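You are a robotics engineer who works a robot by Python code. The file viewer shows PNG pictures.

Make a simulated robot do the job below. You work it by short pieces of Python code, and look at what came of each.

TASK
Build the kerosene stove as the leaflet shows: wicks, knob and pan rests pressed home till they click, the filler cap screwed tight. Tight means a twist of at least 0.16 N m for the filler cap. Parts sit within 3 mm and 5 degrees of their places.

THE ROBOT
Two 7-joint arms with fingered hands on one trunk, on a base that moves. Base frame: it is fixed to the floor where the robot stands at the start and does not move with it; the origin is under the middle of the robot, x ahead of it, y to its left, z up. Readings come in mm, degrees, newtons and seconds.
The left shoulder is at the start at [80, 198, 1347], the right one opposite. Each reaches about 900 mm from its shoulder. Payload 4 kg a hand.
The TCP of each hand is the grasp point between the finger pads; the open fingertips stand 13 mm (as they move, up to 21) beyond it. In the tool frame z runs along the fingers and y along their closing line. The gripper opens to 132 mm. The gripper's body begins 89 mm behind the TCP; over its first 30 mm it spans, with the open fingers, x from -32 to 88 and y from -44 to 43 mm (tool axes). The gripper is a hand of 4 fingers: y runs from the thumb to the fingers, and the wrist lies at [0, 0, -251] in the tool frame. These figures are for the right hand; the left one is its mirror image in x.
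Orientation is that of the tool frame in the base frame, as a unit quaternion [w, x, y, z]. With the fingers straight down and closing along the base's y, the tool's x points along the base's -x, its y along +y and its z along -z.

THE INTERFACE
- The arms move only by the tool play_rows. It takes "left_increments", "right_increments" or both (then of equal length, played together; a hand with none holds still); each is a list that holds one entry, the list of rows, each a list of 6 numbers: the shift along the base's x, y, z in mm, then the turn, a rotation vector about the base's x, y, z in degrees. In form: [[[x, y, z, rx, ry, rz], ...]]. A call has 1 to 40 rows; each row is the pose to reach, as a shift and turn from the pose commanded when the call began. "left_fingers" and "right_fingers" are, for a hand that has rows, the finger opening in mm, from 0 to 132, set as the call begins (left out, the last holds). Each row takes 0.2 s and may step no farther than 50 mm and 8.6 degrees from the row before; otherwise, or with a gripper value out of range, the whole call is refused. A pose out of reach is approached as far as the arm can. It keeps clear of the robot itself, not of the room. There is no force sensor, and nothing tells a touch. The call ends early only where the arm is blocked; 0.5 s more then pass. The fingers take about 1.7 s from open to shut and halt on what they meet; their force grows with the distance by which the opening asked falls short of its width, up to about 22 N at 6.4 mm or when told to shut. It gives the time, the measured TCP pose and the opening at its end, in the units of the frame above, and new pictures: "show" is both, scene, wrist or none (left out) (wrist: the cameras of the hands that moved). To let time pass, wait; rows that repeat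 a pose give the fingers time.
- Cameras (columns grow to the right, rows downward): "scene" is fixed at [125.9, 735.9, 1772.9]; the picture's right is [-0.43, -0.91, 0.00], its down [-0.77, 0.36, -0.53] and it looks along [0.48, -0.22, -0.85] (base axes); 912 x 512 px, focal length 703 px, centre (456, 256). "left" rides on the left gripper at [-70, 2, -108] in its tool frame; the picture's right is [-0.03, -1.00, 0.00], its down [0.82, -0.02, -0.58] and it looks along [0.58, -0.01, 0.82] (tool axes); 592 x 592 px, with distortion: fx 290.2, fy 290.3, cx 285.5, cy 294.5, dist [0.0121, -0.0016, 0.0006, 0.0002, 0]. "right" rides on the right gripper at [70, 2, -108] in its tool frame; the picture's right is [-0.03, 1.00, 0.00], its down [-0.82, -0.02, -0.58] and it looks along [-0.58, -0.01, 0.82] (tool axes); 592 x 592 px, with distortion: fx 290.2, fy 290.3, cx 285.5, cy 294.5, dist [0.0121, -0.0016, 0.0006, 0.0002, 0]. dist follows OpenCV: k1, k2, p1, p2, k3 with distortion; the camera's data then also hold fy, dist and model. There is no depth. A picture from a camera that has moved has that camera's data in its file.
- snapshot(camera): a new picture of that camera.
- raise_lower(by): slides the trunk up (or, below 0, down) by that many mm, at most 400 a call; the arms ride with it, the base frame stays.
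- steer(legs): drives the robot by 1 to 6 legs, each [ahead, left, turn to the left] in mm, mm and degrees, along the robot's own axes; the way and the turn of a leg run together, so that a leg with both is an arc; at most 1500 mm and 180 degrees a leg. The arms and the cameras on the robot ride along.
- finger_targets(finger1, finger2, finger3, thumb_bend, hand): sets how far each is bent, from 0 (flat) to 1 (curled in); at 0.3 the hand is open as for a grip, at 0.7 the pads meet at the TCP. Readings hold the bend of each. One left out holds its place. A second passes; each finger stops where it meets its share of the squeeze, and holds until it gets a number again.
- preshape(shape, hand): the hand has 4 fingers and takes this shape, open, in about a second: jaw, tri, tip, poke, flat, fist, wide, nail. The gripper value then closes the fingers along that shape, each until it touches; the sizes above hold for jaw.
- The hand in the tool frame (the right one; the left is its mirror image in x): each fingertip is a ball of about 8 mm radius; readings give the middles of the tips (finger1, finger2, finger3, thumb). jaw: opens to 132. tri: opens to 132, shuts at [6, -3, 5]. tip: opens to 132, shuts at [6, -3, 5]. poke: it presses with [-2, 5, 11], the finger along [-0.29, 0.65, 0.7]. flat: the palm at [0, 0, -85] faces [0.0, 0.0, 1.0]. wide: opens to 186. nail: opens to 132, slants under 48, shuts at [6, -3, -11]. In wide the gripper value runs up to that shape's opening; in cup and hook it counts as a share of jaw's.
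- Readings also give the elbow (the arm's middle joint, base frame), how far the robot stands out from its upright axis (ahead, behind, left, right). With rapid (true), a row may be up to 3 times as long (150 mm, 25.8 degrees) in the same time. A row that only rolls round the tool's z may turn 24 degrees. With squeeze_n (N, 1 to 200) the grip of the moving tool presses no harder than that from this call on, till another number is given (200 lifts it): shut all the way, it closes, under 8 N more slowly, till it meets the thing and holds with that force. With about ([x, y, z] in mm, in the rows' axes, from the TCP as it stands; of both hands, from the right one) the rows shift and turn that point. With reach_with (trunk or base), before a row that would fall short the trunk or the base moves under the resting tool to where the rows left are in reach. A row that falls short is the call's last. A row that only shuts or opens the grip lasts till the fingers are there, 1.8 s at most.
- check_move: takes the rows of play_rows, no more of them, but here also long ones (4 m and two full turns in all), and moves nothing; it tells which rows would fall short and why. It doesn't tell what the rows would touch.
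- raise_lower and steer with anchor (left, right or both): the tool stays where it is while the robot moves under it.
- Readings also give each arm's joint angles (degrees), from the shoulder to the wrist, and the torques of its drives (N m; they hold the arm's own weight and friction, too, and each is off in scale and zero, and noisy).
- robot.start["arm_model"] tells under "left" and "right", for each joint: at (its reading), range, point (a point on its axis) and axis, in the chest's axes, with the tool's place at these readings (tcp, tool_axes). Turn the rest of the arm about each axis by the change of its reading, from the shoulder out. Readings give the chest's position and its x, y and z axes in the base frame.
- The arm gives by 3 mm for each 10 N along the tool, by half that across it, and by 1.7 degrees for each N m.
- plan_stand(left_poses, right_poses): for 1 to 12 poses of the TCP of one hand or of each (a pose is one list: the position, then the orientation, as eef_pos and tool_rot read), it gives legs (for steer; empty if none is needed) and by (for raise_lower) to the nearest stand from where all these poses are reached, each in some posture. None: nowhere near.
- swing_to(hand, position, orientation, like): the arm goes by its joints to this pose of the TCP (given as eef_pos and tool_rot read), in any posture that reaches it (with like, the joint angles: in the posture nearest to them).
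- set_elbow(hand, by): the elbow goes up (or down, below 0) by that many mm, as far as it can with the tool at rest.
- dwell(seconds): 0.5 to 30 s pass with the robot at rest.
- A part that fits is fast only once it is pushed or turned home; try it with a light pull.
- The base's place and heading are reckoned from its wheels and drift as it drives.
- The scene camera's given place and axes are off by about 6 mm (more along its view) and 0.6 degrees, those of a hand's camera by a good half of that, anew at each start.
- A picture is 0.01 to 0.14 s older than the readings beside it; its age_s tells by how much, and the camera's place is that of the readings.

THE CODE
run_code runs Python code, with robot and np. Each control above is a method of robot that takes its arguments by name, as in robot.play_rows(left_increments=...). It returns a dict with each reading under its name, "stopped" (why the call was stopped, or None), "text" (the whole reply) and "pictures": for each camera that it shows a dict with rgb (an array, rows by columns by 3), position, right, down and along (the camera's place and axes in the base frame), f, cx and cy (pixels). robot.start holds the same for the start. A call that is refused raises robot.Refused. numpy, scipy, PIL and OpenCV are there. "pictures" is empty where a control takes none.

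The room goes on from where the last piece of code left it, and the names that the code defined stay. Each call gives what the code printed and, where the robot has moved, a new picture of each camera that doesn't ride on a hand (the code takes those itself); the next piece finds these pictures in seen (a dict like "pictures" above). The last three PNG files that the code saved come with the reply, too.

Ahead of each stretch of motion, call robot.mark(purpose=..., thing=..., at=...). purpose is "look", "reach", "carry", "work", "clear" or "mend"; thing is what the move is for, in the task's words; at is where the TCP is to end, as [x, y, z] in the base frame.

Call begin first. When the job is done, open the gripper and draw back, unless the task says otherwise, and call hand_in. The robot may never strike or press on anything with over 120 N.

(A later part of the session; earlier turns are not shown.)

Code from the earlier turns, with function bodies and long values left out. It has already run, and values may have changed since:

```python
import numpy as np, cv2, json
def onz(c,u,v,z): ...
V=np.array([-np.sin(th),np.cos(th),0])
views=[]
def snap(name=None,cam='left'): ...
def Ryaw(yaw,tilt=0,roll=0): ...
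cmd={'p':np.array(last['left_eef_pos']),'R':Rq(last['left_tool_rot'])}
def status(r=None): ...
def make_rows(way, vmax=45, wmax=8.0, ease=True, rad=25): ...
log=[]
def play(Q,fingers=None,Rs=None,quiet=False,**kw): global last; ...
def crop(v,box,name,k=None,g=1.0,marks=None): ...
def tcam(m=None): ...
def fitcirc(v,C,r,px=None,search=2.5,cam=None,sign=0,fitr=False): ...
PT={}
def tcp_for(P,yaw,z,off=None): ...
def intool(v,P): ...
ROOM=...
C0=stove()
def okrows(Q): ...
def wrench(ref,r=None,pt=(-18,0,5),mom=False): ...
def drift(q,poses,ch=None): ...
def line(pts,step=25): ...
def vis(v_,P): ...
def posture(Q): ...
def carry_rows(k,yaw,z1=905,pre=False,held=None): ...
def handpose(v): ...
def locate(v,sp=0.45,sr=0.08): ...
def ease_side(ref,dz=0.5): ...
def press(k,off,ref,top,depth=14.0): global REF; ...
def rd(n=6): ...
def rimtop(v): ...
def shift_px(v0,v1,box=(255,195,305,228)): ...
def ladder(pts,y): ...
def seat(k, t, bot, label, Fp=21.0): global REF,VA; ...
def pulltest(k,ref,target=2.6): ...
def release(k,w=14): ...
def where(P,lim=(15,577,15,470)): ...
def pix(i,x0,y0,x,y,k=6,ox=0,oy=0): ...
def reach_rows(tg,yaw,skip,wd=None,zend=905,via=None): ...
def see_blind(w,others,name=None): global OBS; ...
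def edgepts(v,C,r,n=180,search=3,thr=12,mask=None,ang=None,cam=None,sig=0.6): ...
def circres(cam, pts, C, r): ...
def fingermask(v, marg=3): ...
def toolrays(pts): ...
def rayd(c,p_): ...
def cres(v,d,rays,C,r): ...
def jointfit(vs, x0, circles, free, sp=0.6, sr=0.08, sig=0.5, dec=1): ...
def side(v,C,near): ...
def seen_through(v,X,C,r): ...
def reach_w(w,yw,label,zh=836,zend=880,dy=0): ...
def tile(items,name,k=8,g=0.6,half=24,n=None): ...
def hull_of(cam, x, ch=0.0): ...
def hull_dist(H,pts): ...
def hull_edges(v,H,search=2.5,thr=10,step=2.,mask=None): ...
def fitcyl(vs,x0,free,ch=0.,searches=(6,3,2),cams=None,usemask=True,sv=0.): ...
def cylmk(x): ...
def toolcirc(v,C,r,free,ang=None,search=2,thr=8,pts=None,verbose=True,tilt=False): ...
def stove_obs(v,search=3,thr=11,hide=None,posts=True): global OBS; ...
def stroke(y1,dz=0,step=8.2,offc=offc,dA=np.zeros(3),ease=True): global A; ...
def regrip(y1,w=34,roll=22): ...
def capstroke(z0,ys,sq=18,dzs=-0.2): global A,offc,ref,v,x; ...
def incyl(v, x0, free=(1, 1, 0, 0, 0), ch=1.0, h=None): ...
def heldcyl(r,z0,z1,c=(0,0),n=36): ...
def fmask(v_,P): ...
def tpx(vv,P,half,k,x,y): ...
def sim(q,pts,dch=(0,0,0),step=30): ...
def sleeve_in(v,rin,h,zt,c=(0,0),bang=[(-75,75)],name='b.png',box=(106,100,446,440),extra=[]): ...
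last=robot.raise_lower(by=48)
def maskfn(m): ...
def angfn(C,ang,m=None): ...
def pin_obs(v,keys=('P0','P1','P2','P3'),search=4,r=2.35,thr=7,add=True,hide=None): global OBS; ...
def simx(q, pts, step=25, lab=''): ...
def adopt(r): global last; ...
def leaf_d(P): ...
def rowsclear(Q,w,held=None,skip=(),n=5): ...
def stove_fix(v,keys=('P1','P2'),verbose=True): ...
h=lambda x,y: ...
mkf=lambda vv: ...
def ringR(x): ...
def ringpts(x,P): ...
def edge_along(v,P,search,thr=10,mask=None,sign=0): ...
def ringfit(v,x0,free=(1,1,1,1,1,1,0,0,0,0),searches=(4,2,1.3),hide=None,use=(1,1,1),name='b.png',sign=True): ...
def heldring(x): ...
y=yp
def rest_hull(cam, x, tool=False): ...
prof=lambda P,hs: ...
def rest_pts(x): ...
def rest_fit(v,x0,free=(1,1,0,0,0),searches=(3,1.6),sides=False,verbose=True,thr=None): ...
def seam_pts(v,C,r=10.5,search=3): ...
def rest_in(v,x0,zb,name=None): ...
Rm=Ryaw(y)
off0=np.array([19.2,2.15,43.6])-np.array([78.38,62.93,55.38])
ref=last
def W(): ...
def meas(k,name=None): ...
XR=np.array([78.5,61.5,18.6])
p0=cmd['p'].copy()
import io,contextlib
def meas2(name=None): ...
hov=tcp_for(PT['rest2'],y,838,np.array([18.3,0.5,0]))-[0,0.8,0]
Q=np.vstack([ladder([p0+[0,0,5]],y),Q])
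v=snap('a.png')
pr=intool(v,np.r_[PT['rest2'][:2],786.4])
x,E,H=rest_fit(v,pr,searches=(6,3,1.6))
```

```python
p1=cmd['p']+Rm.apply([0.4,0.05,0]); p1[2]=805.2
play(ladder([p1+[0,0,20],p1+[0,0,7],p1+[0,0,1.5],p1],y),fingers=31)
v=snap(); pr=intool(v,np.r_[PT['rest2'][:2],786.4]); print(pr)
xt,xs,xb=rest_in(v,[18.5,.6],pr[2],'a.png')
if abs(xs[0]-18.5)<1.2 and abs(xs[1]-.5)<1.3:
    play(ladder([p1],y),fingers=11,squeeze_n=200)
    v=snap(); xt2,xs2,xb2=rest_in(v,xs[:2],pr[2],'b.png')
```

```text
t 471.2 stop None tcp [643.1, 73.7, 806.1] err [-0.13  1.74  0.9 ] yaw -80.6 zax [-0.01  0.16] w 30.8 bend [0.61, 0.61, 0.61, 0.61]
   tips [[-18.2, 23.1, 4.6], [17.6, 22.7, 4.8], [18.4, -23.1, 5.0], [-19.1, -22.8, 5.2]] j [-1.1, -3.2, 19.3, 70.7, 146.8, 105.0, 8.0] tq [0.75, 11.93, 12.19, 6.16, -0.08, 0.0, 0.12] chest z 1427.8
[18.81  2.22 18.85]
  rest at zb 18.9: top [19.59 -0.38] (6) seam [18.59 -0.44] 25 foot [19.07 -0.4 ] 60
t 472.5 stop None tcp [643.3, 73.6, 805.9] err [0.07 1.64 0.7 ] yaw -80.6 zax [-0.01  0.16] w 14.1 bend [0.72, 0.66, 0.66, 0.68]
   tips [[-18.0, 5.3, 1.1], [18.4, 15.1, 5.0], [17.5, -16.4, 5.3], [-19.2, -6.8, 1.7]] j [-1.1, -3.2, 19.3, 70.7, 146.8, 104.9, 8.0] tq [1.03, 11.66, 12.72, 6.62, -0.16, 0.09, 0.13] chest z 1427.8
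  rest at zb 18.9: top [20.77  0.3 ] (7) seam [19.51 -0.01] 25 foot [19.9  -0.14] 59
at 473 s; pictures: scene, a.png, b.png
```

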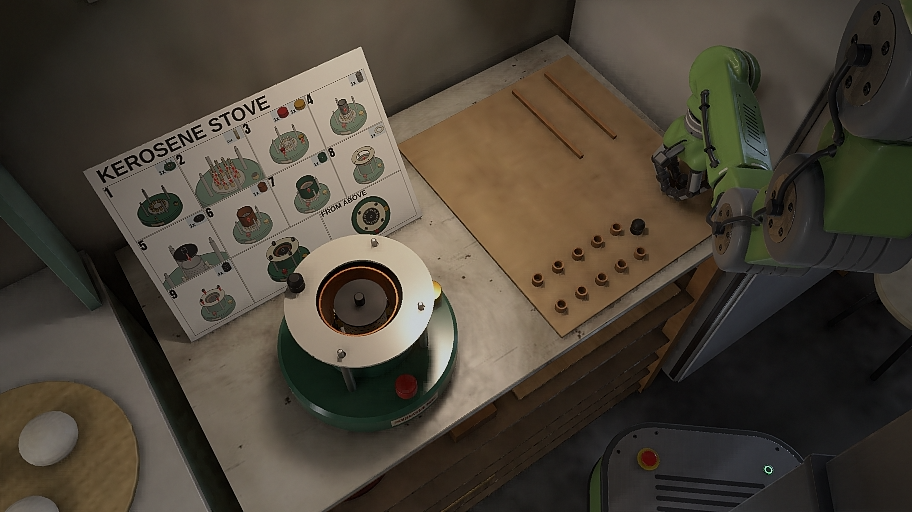

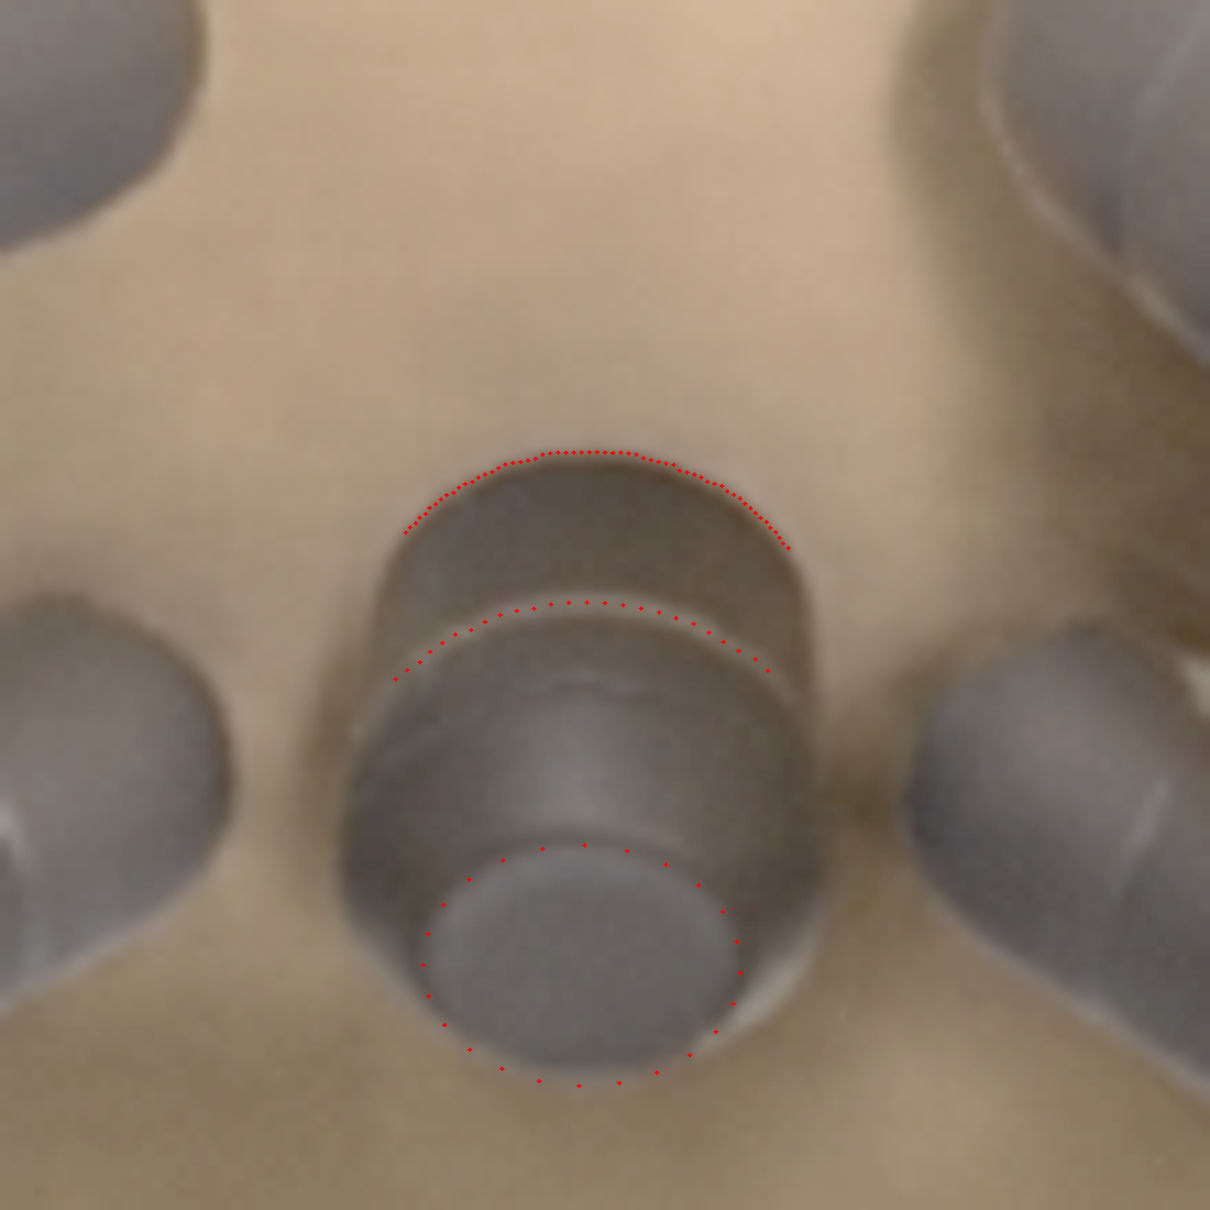

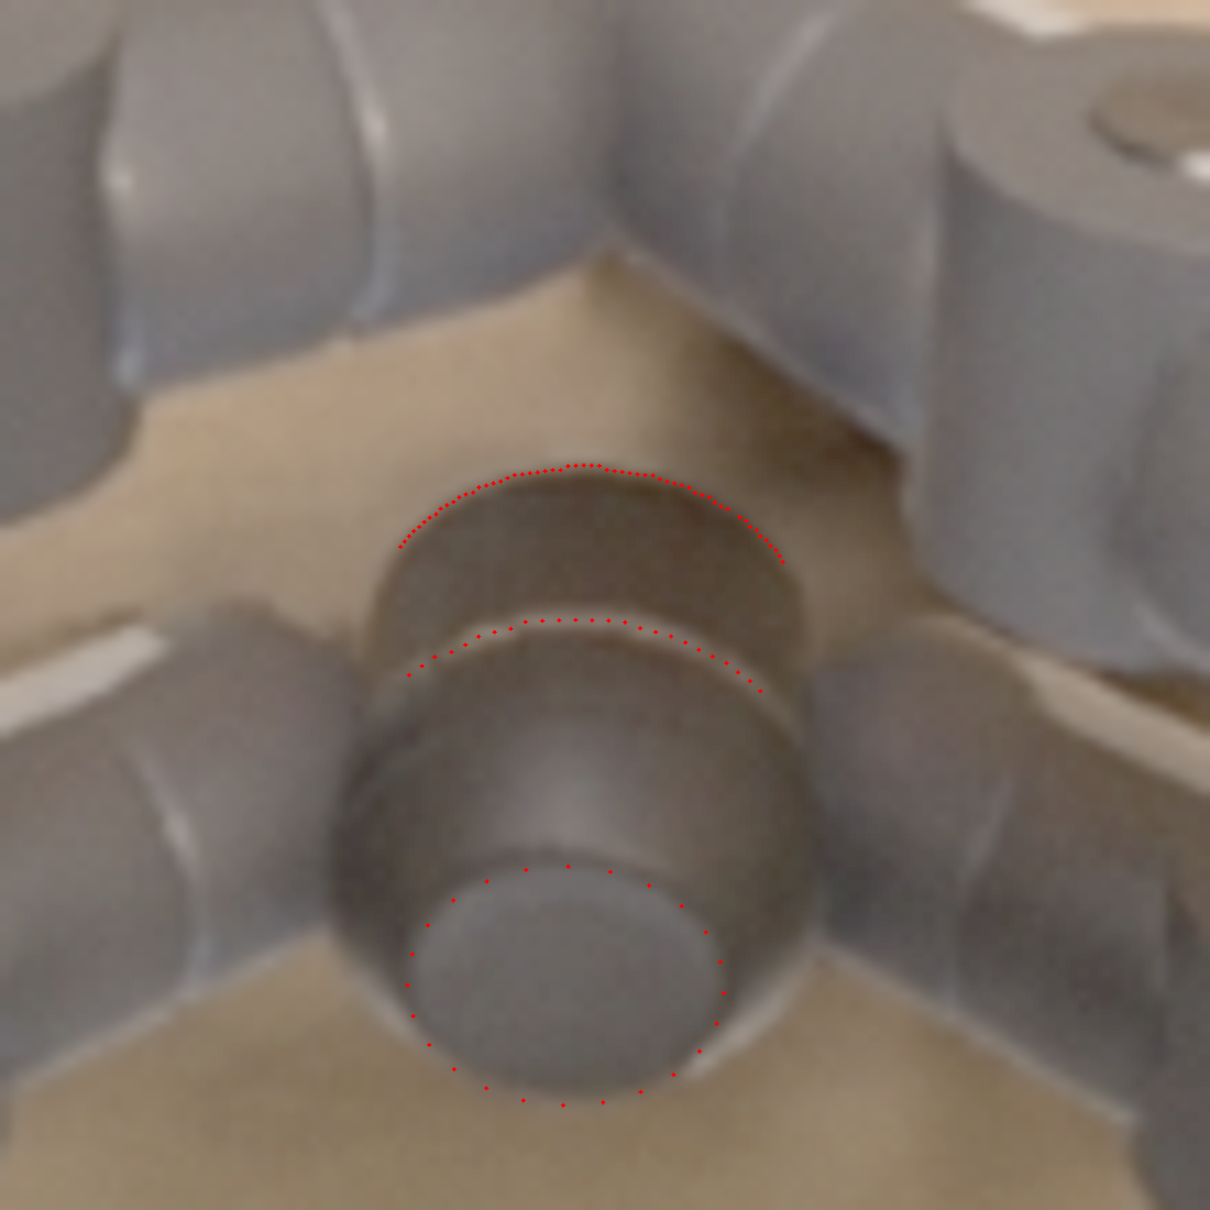

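```python
ROOM.pop('rest2'); K='P1'
inh=np.array([18.7,0.0]); zb=17.6
tgt=tcp_for(PT[K],y,998,np.r_[inh,0])+np.array([0,-0.6,0]); print(tgt)
Q=np.vstack([ladder([cmd['p']+[0,0,6]],y),make_rows([(cmd['p']+[0,0,48],y),((650,420,965),y),((600,570,998),y),(tgt,y)],vmax=48,rad=60)])
rc=rowsclear(Q,[10],held=heldcyl(10.6,-6.5,17.6,inh),n=6); ok=okrows(Q); print(Q.round(0),rc,ok,posture(Q))
if ok=='ok' and rc[0][0]>10:
    robot.mark(purpose='carry',thing='pan rest',at=[round(tgt[0]),round(tgt[1]),960])
    play(Q)
    v=v_h=snap('a.png')
    xt,xs,xb=rest_in(v,inh,zb,'b.png')
```

```text
[524.59 727.35 998.  ]
[[643.  72. 811. -80.]
 [643.  72. 826. -80.]
 [644.  92. 856. -80.]
 [644. 134. 873. -80.]
 [645. 177. 887. -80.]
 [646. 220. 901. -80.]
 [647. 263. 915. -80.]
 [648. 306. 928. -80.]
 [649. 349. 942. -80.]
 [648. 393. 956. -80.]
 [642. 436. 968. -80.]
 [630. 479. 978. -80.]
 [616. 521. 987. -80.]
 [601. 563. 994. -80.]
 [583. 605. 998. -80.]
 [564. 646. 998. -80.]
 [544. 686. 998. -80.]
 [530. 715. 998. -80.]
 [525. 727. 998. -80.]] [(22.3, 'rest3'), (25.9, 'P1'), (31.7, 'P2'), (33.9, 'ring'), (42.7, 'dknob'), (55.1, 'P3')] ok zone j1-3 [ 37. -24.  44.] | j4 min 46 j6 max 144 j7 -105..7 | end [  97.   12.   46.   46.  132.  132. -105.]
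t 477.3 stop None tcp [524.0, 729.1, 996.9] err [-0.59  1.75 -1.1 ] yaw -80.6 zax [-0.01  0.16] w 13.8 bend [0.72, 0.66, 0.66, 0.68]
   tips [[-18.4, 6.2, 0.4], [17.8, 15.5, 4.6], [17.5, -16.4, 5.3], [-19.2, -6.8, 1.7]] j [96.9, 11.5, 46.8, 46.5, 131.7, 132.1, -105.3] tq [1.17, 19.0, 16.74, 7.0, -0.19, 0.12, 0.08] chest z 1428.6
  rest at zb 17.6: top [19.23  0.04] (14) seam [18.59 -0.01] 24 foot [19.14 -0.39] 60
at 477 s; pictures: scene, a.png, b.png
```

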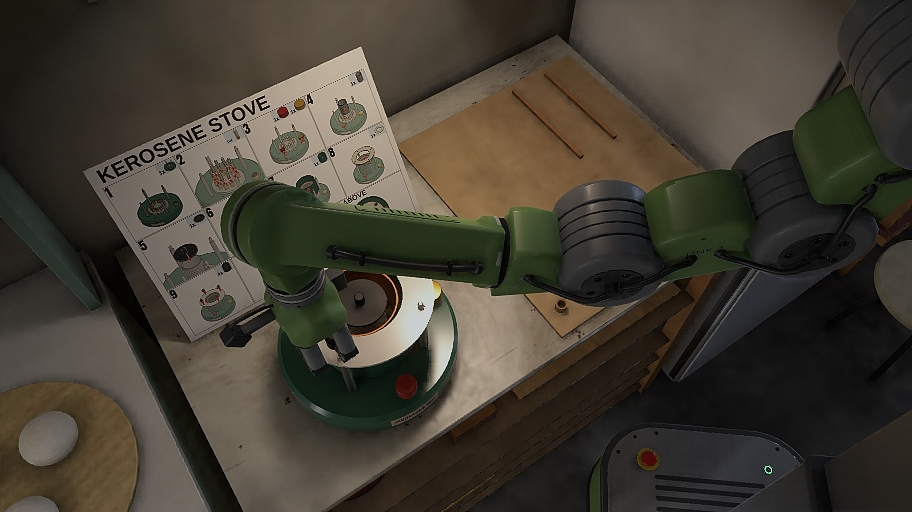

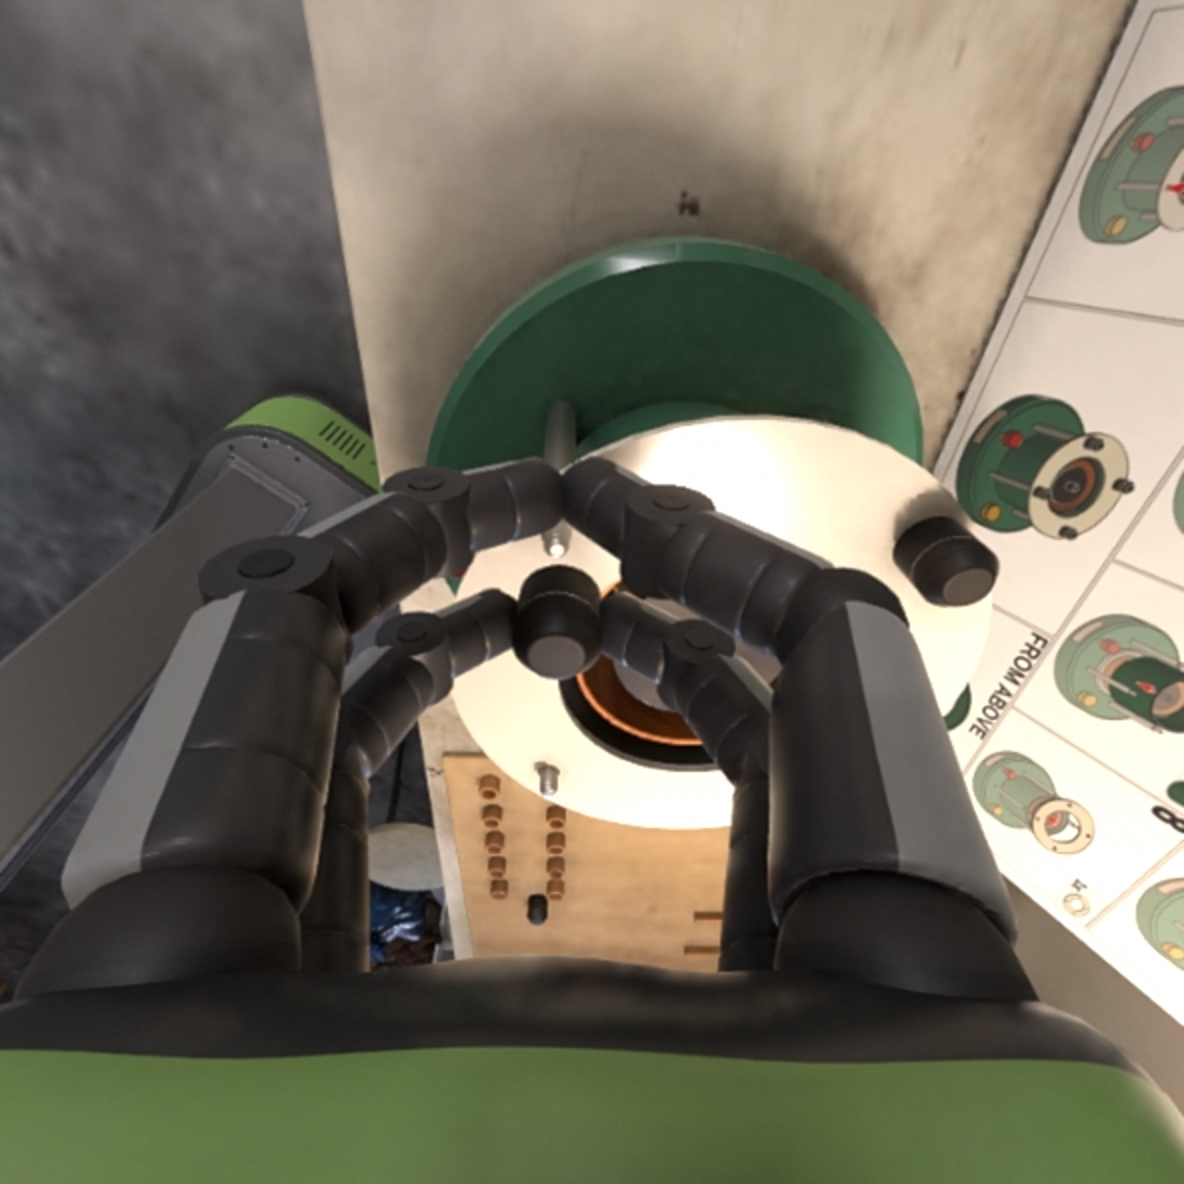

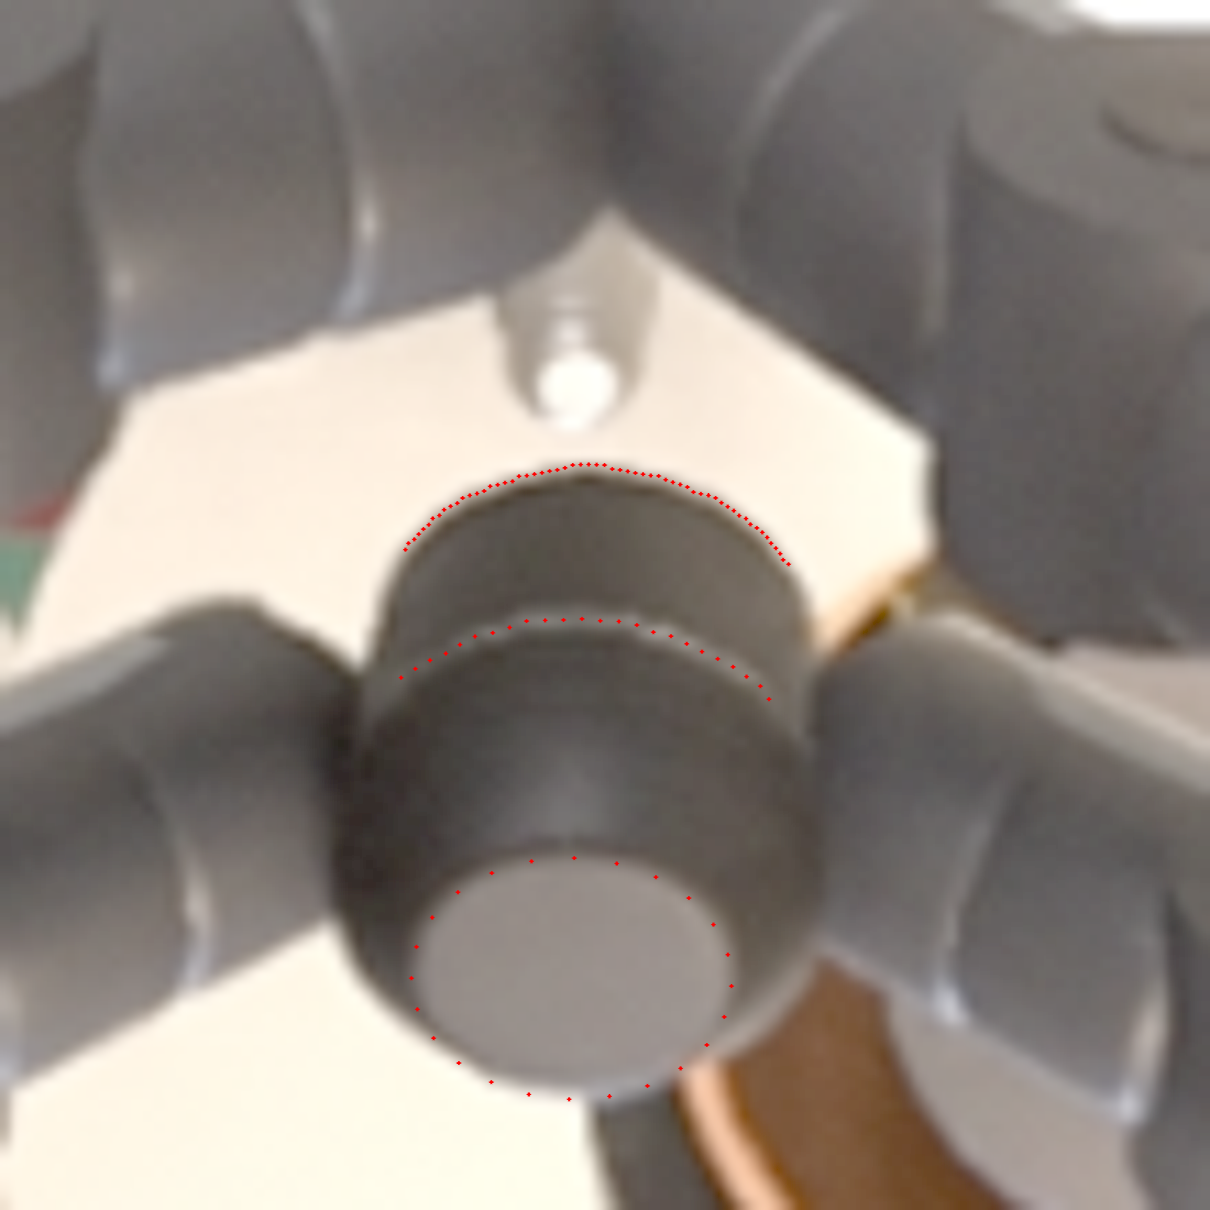

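```python
def hovermeas(px):
    global off0,XR
    ct=intool(v,np.r_[C0[:2],942.5]); xr=ringfit(v,[*ct,0,0,0],free=(1,1,1,0,0,0,0,0,0,0),use=(1,1,0),name='b.png')
    pm=intool(v,PT[K]); print('map: centre',ct.round(2),'pin',pm.round(2),'pin by ring+map',(pm-ct+xr[:3]).round(2))
    c,rr,P,scv=fitcirc(v,PT[K],2.35,px=px,search=1.5); print('fitcirc',c)
    zp=(xr[2]-11.7+pm[2])/2
    pin=onz(tcam(),*px,zp); print('direct',pin.round(2))
    off0=pin-xr[:3]; XR=xr[:3].copy()
    return pin
pin=hovermeas((278.0,274.6))
```

```text
[ 80.38 -57.62  54.61   0.     0.     0.    99.9   57.8    4.77  85.  ] n [105, 55, 0, 0] med [0.34, 0.17]
map: centre [ 80.25 -57.71  54.46] pin [19.48  1.58 43.21] pin by ring+map [19.61  1.67 43.36]
fitcirc [278.08 274.54]
direct [19.54  0.9  43.06]
at 477 s; pictures: b.png
```

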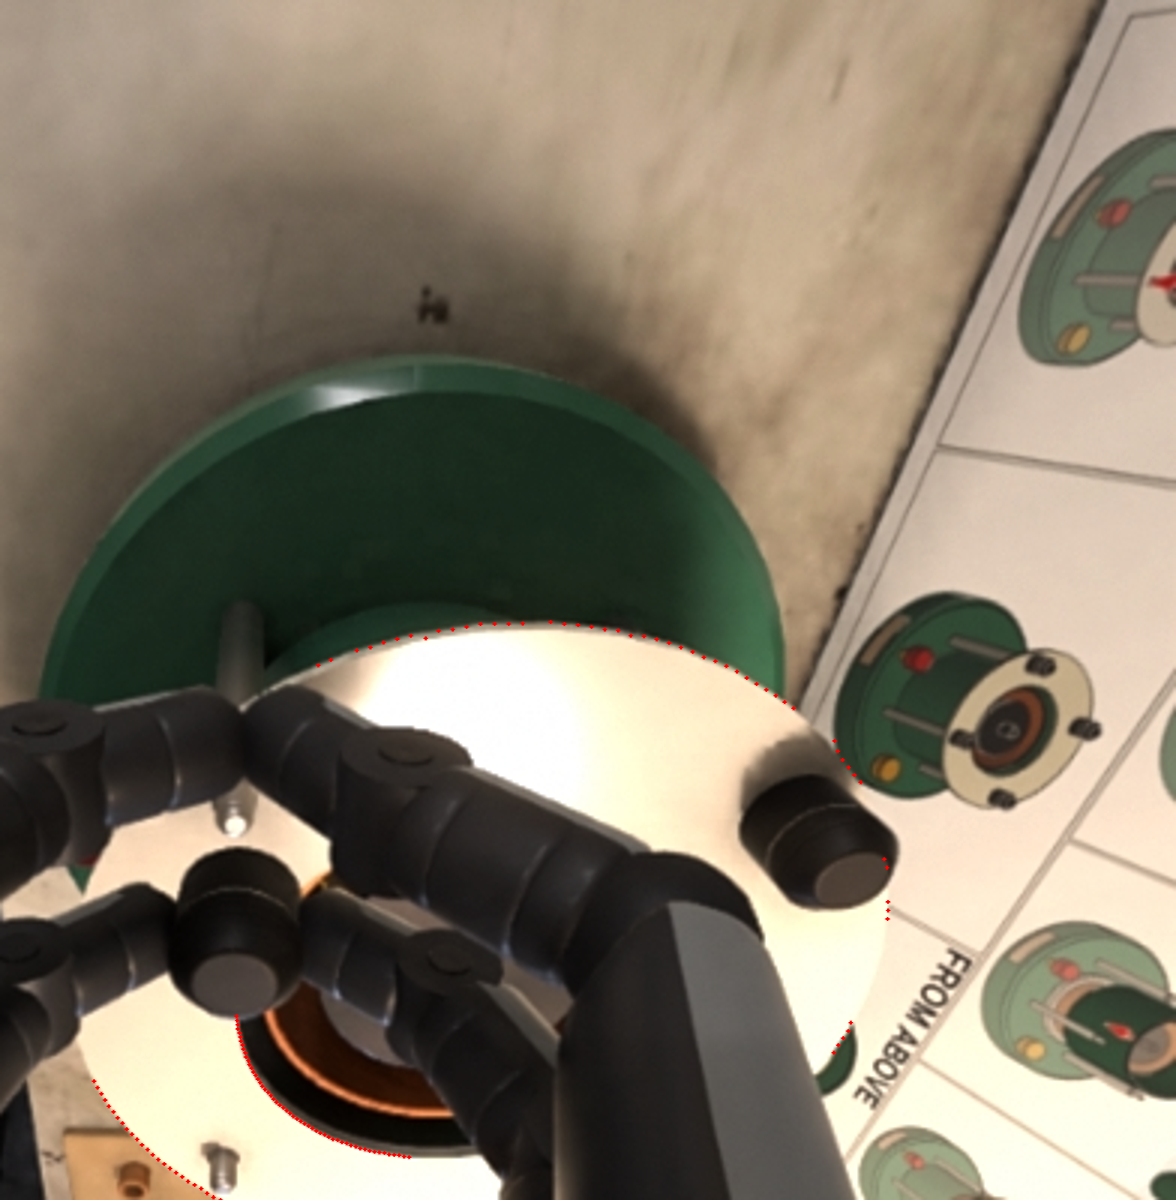

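```python
def ringnow(dz):
    global XR
    vv=snap()
    with contextlib.redirect_stdout(io.StringIO()):
        xr=ringfit(vv,[XR[0],XR[1],XR[2]-dz,0,0,0],free=(1,1,1,0,0,0,0,0,0,0),use=(1,1,0),name=None)
    XR=xr[:3].copy(); return XR+off0
def insert(pin,foot):
    global ref,p0
    Rm=Ryaw(y); gap=pin[2]-zb
    d=Rm.apply([pin[0]-foot[0],pin[1]-foot[1],0]); p0=cmd['p'].copy(); dz=gap-2.6
    XR[:2]-=pin[:2]-foot
    play(ladder([p0+d*.7-[0,0,dz*.44],p0+d-[0,0,dz*.83],p0+d-[0,0,dz]],y)); ref=last
    pn=ringnow(dz); e=pn[:2]-foot; print('pin',pn.round(2),'err',e.round(2))
    if np.linalg.norm(e)>1.6: return False
    p0=cmd['p']+Rm.apply([e[0],e[1],0])*.9
    play(ladder([p0-[0,0,1.5],p0-[0,0,4.5],p0-[0,0,7]],y),quiet=True); w=W()
    if w[2]>3.5: return False
    play(ladder([p0-[0,0,10],p0-[0,0,13]],y)); w=W()
    print('pin',ringnow(13).round(2)); p0=cmd['p'].copy()
    return w[2]<3.5
okk=insert(pin,np.array([18.8,-0.35])); print(okk); meas2('b.png')
```

```text
t 478.2 stop None tcp [522.6, 727.9, 974.8] err [-0.88  1.48 -0.34] yaw -80.6 zax [0.07 0.09] w 13.8 bend [0.72, 0.66, 0.66, 0.68]
   tips [[-18.4, 6.2, 0.4], [17.8, 15.5, 4.6], [17.5, -16.4, 5.3], [-19.2, -6.8, 1.7]] j [97.0, 11.7, 43.3, 47.2, 134.6, 127.7, -102.5] tq [0.82, 19.01, 17.09, 7.07, -0.05, -0.07, 0.18] chest z 1428.6
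pin [18.11 -0.85 19.86] err [-0.69 -0.5 ]
   F [ 0.03 -0.16  0.1 ] z 967.3
t 480.0 stop None tcp [521.6, 729.1, 961.9] err [-2.22  1.99 -0.24] yaw -80.6 zax [0.07 0.09] w 13.8 bend [0.72, 0.66, 0.66, 0.68]
   tips [[-18.4, 6.2, 0.4], [18.1, 14.9, 5.0], [17.5, -16.4, 5.3], [-19.2, -6.8, 1.7]] j [97.0, 12.5, 40.9, 47.0, 136.3, 124.9, -100.9] tq [1.01, 19.17, 16.38, 7.4, -0.07, -0.11, 0.11] chest z 1428.6
   F [-0.17  0.05  0.02] z 961.9
pin [19.17 -0.78  7.33]
True
   top [19.05  0.02] seam [18.41  0.01] zb~17.9 ring [ 79.63 -59.36  19.02   0.    -0.23   0.27] pin foot [18.78 -0.84 19.07] gap 1.20 [[18.1, 14.9, 5.0], [17.5, -16.4, 5.3]]
at 480 s; pictures: scene, b.png
```

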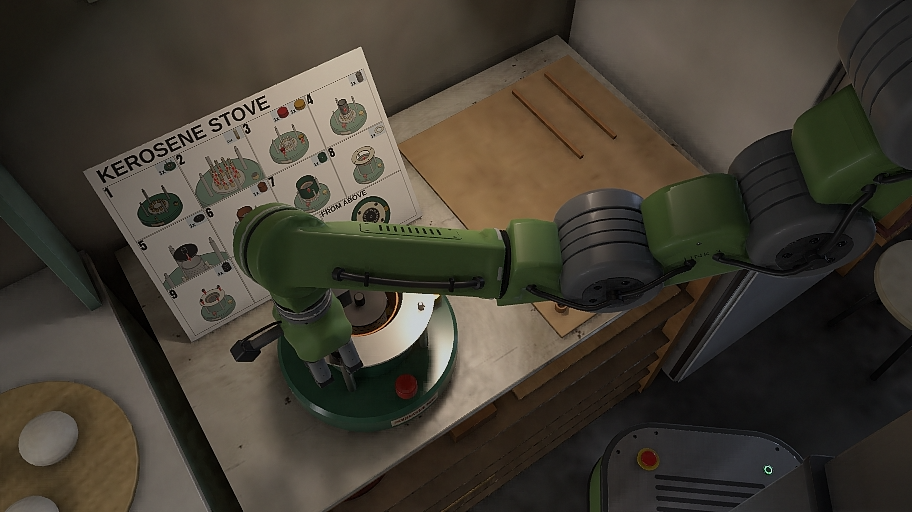

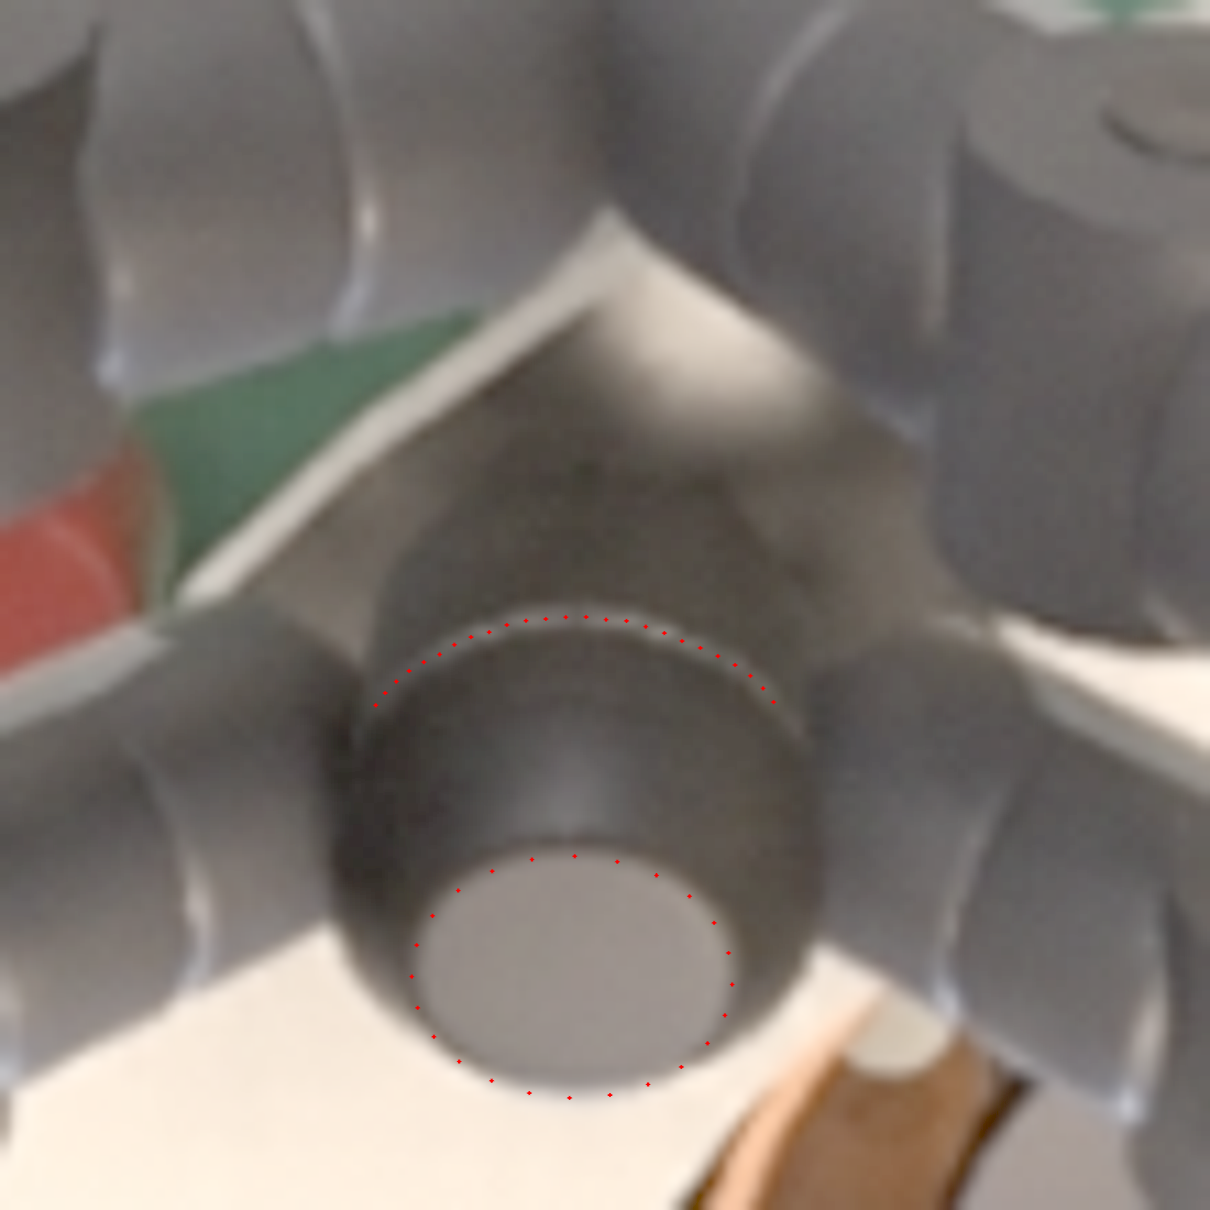

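```python
def press_pull(dzp=11):
    global zpull
    robot.mark(purpose='work',thing='pan rest',at=[round(p0[0]),round(p0[1]),958])
    play(ladder([p0-[0,0,z_] for z_ in (3,6,dzp-2,dzp)],y),quiet=True); w=W(); meas2('a.png')
    if w[2]<13:
        dzp+=min(3.5,(16-w[2])/1.8); play(ladder([p0-[0,0,dzp]],y),quiet=True); w=W(); meas2('a.png')
    play(ladder([p0-[0,0,z_] for z_ in (7,3,1.2)],y),quiet=True); w=W(); meas2()
    z=1.2
    for i in range(3):
        if w[2]<-2.8: break
        z-=float(np.clip((w[2]+3.6)/2.0,0.6,1.6))
        play(ladder([p0-[0,0,z]],y),quiet=True); w=W(); meas2('b.png')
    zpull=z; print('z',z); status()
    for r in log[-6:]: print(r['left_eef_pos'],r['left_joint torques'])
press_pull()
```

```text
F [ 0.02  0.04 11.34] z 957.0
   top [21.5  -0.38] seam [20.46 -0.07] zb~15.3 ring [ 80.27 -59.35  16.44   0.    -0.85   0.96] pin foot [19.42 -0.85 16.59] gap 1.32 [[18.1, 14.7, 3.3], [17.8, -16.0, 4.2]]
   F [-0.62  0.29 15.59] z 957.2
   top [22.28 -0.1 ] seam [20.97  0.1 ] zb~14.6 ring [ 79.46 -59.17  14.41   0.    -0.54   0.27] pin foot [18.61 -0.66 14.14] gap -0.48 [[18.4, 14.5, 2.5], [17.8, -16.0, 4.2]]
   F [-0.26  0.57 -3.71] z 959.2
   top [20.18 -0.42] seam [19.43 -0.19] zb~16.6 ring [ 79.15 -59.51  16.04   0.    -0.28   0.24] pin foot [18.3  -1.   16.01] gap -0.57 [[18.0, 15.2, 3.8], [17.8, -16.0, 4.2]]
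z 1.2
t 483.1 stop None tcp [523.2, 727.8, 959.2] err [-0.62  0.69 -1.74] yaw -80.6 zax [-0.01  0.16] w 14.2 bend [0.72, 0.66, 0.66, 0.68]
   tips [[-18.0, 4.8, 0.7], [18.0, 15.2, 3.8], [17.8, -16.0, 4.2], [-18.9, -6.5, 1.8]] j [97.0, 12.3, 40.7, 47.3, 136.5, 124.6, -100.6] tq [1.16, 20.66, 18.67, 8.18, -0.16, -0.1, 0.14] chest z 1427.8
[522.6, 727.9, 974.8] [0.82, 19.01, 17.09, 7.07, -0.05, -0.07, 0.18]
[523.3, 728.2, 967.3] [0.83, 18.78, 16.65, 7.31, 0.0, -0.06, 0.12]
[521.6, 729.1, 961.9] [1.01, 19.17, 16.38, 7.4, -0.07, -0.11, 0.11]
[522.8, 729.4, 957.0] [0.7, 13.65, 11.4, 4.0, -0.17, -0.24, 0.13]
[523.9, 728.9, 957.2] [1.21, 11.02, 9.61, 3.07, -0.33, -0.46, 0.14]
[523.2, 727.8, 959.2] [1.16, 20.66, 18.67, 8.18, -0.16, -0.1, 0.14]
at 483 s; pictures: scene, a.png
```

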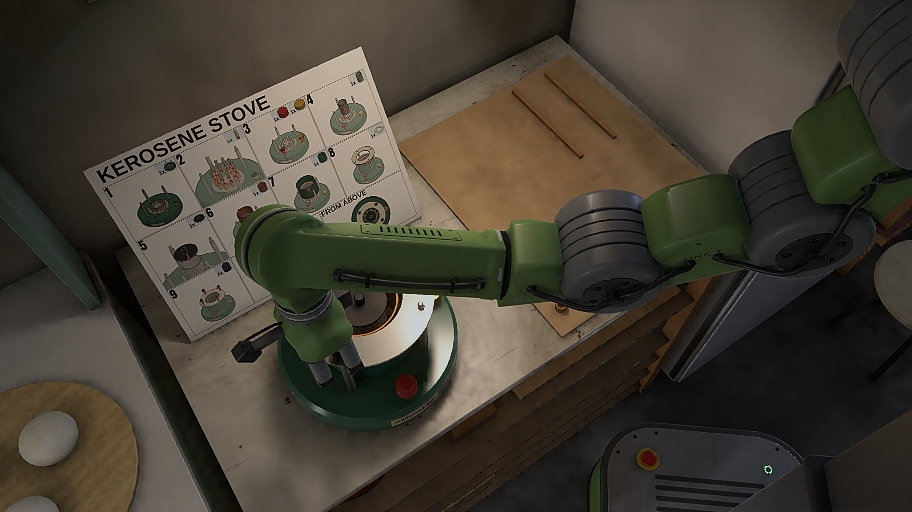

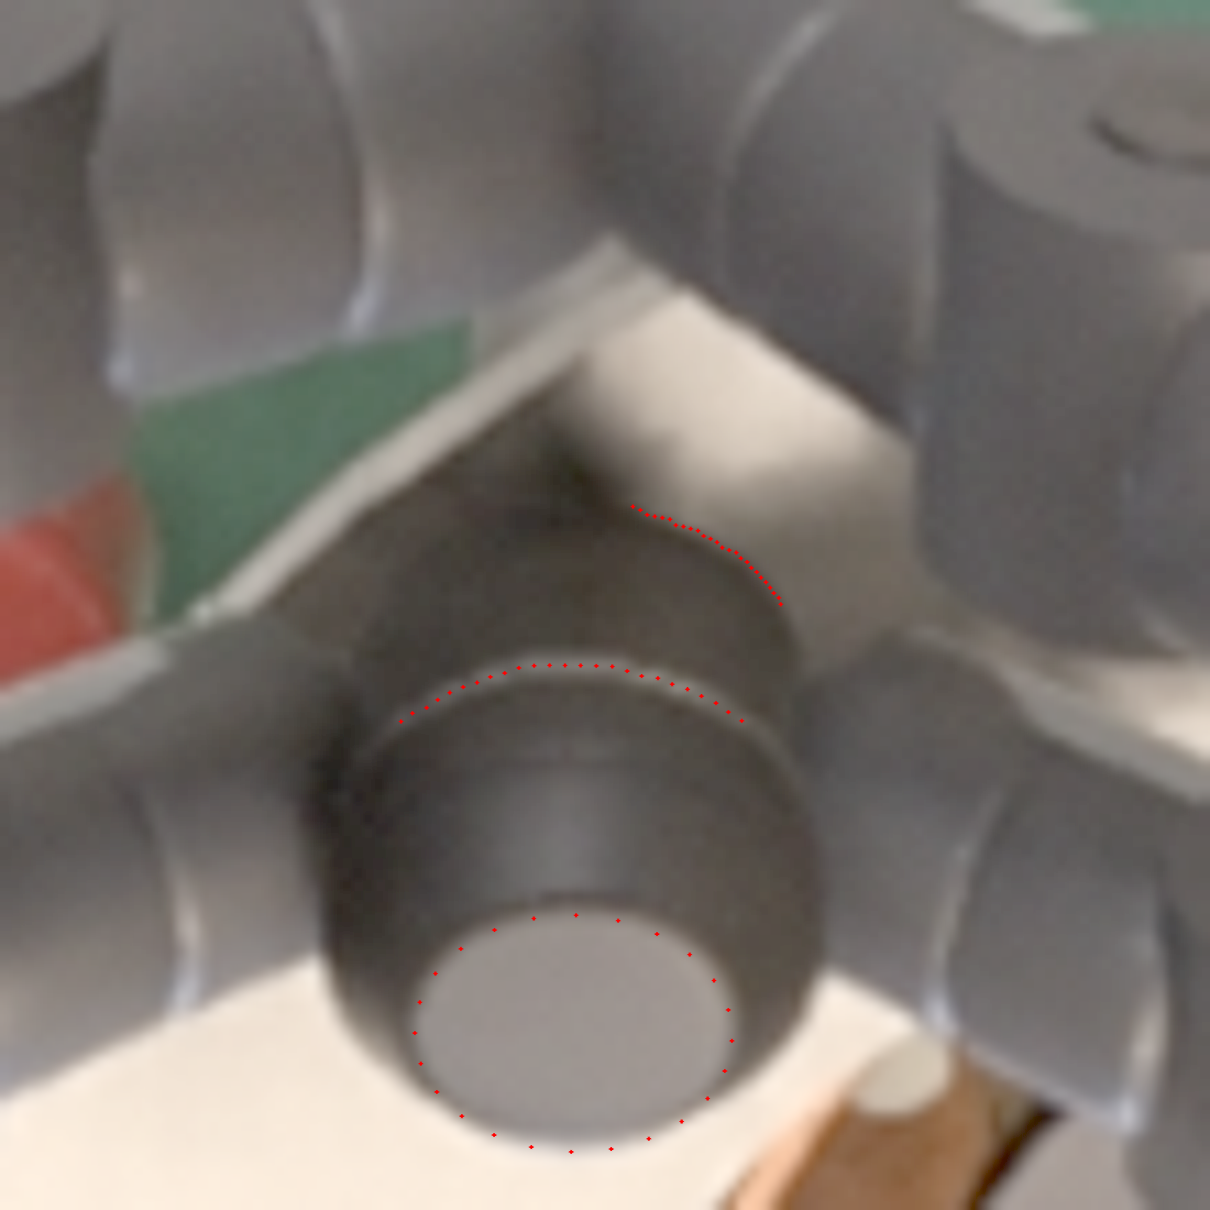

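```python
ROOM['seat1']=(np.r_[PT['P1'][:2],966.5],10.6,966.5)
def letgo():
    play(ladder([p0-[0,0,zpull+2.0]],y),quiet=True); W()
    robot.mark(purpose='clear',thing='pan rest',at=[round(p0[0]),round(p0[1]),995])
    play(ladder([p0-[0,0,zpull+1.7],p0-[0,0,zpull+1.2]],y),fingers=36,quiet=True); W(); meas2('b.png'); print(last['left_fingertips'])
letgo(); v_s1=views[-1]
hov=tcp_for(PT['rest3'],y,838,np.array([18.3,0.5,0]))-[0,0.8,0]; print(hov, hov@V)
Q=np.vstack([ladder([p0+[0,0,5]],y),make_rows([(p0+[0,0,40],y),((600,570,998),y),((650,420,965),y),((640,200,900),y),(hov,y)],vmax=48,rad=50)])
rc=rowsclear(Q,[36],skip=('P1',),n=6); ok=okrows(Q); print(Q.round(0),rc,ok,posture(Q))
print([k for k in last if 'elbow' in k],[ (r['left_eef_pos'],r['left_elbow']) for r in log if abs(r['left_eef_pos'][1]-73)<3][-1:])
```

```text
F [ 0.52  1.16 -1.09] z 959.3
   F [0.64 0.72 0.29] z 959.3
   top [20.15 -0.45] seam [19.44 -0.02] zb~16.6 ring [ 79.44 -59.41  16.33   0.    -0.31   0.23] pin foot [18.59 -0.9  16.26] gap -0.31 [[18.4, 26.4, 4.4], [18.0, -25.9, 4.7]]
[[-18.3, 25.7, 4.9], [18.4, 26.4, 4.4], [18.0, -25.9, 4.7], [-19.1, -26.2, 5.2]]
[585.78  38.17 838.  ] -55.97523324865713
[[ 524.  727.  967.  -80.]
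 [ 524.  727.  981.  -80.]
 [ 537.  700. 1000.  -80.]
 [ 558.  657. 1000.  -80.]
 [ 579.  614.  999.  -80.]
 [ 598.  570.  996.  -80.]
 [ 615.  526.  988.  -80.]
 [ 629.  482.  979.  -80.]
 [ 642.  438.  968.  -80.]
 [ 648.  392.  957.  -80.]
 [ 647.  346.  943.  -80.]
 [ 645.  300.  930.  -80.]
 [ 642.  255.  916.  -80.]
 [ 638.  210.  902.  -80.]
 [ 628.  166.  887.  -80.]
 [ 614.  123.  871.  -80.]
 [ 600.   81.  854.  -80.]
 [ 590.   51.  843.  -80.]
 [ 586.   38.  838.  -80.]] [(3.7, 'ring'), (6.5, 'seat1'), (19.1, 'rest3'), (31.4, 'P2'), (43.1, 'dknob'), (46.3, 'P3')] ok zone j1-3 [ 36. -24.  44.] | j4 min 47 j6 max 143 j7 -105..13 | end [-11.  -9.  22.  80. 142. 115.  13.]
['left_elbow', 'right_elbow'] [([643.3, 73.6, 805.9], [381.7, 232.8, 1108.7])]
at 485 s; pictures: scene, b.png
```

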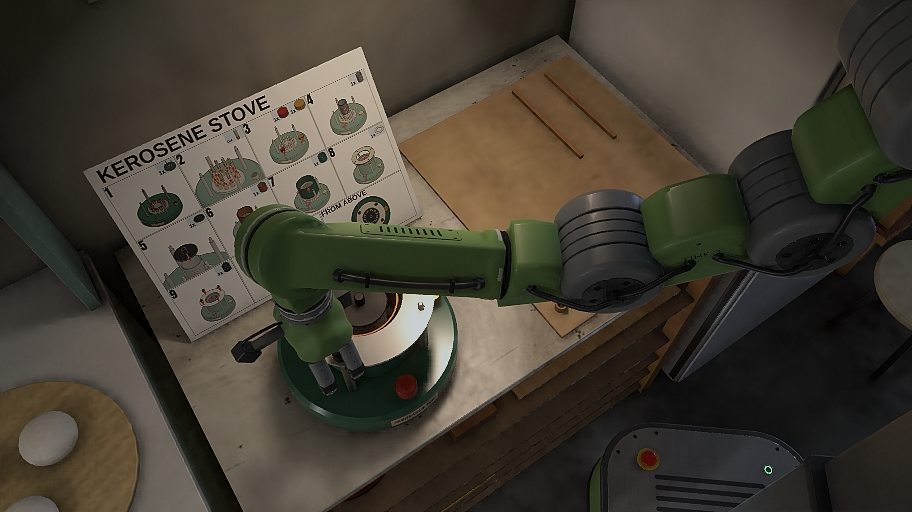

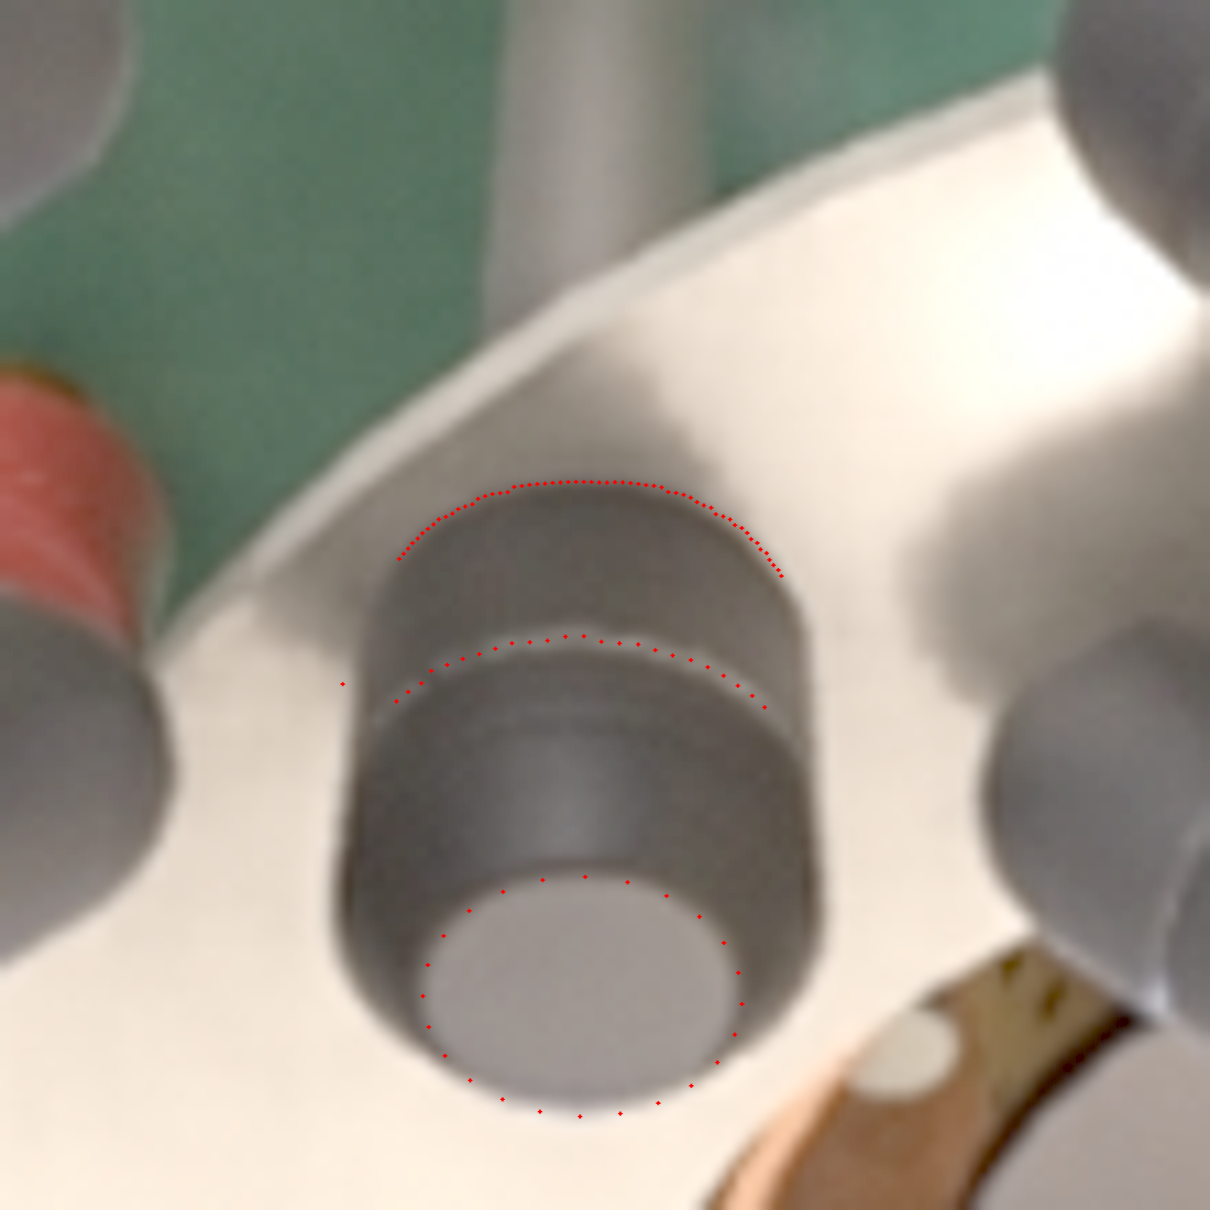

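```python
robot.mark(purpose='reach',thing='pan rest',at=[586,38,805])
play(Q)
v=snap('a.png')
pr=intool(v,np.r_[PT['rest3'][:2],786.4]); print(pr)
x,E,H=rest_fit(v,pr,searches=(6,3,1.6)); 
xt,xs,xb=rest_in(v,x[:2],pr[2]); crop(v,(226,200,336,330),'b.png',g=.6,marks=[E])
```

```text
t 489.8 stop None tcp [585.1, 41.1, 838.1] err [-0.68  2.93  0.1 ] yaw -80.6 zax [-0.01  0.16] w 36.0 bend [0.59, 0.59, 0.59, 0.59]
   tips [[-18.3, 25.7, 4.9], [18.0, 25.7, 5.7], [18.0, -25.9, 4.7], [-19.1, -26.2, 5.2]] j [-10.6, -10.3, 22.9, 80.7, 142.1, 114.2, 12.9] tq [1.01, 9.04, 12.23, 6.72, -0.15, -0.02, 0.04] chest z 1428.1
[19.32  2.23 51.59]
rest [19.01  1.02 51.59  0.    0.  ] n 65 med 0.48
  rest at zb 51.6: top [20.15  0.99] (6) seam [19.24  0.75] 25 foot [19.54  0.96] 60
at 490 s; pictures: scene, a.png, b.png
```

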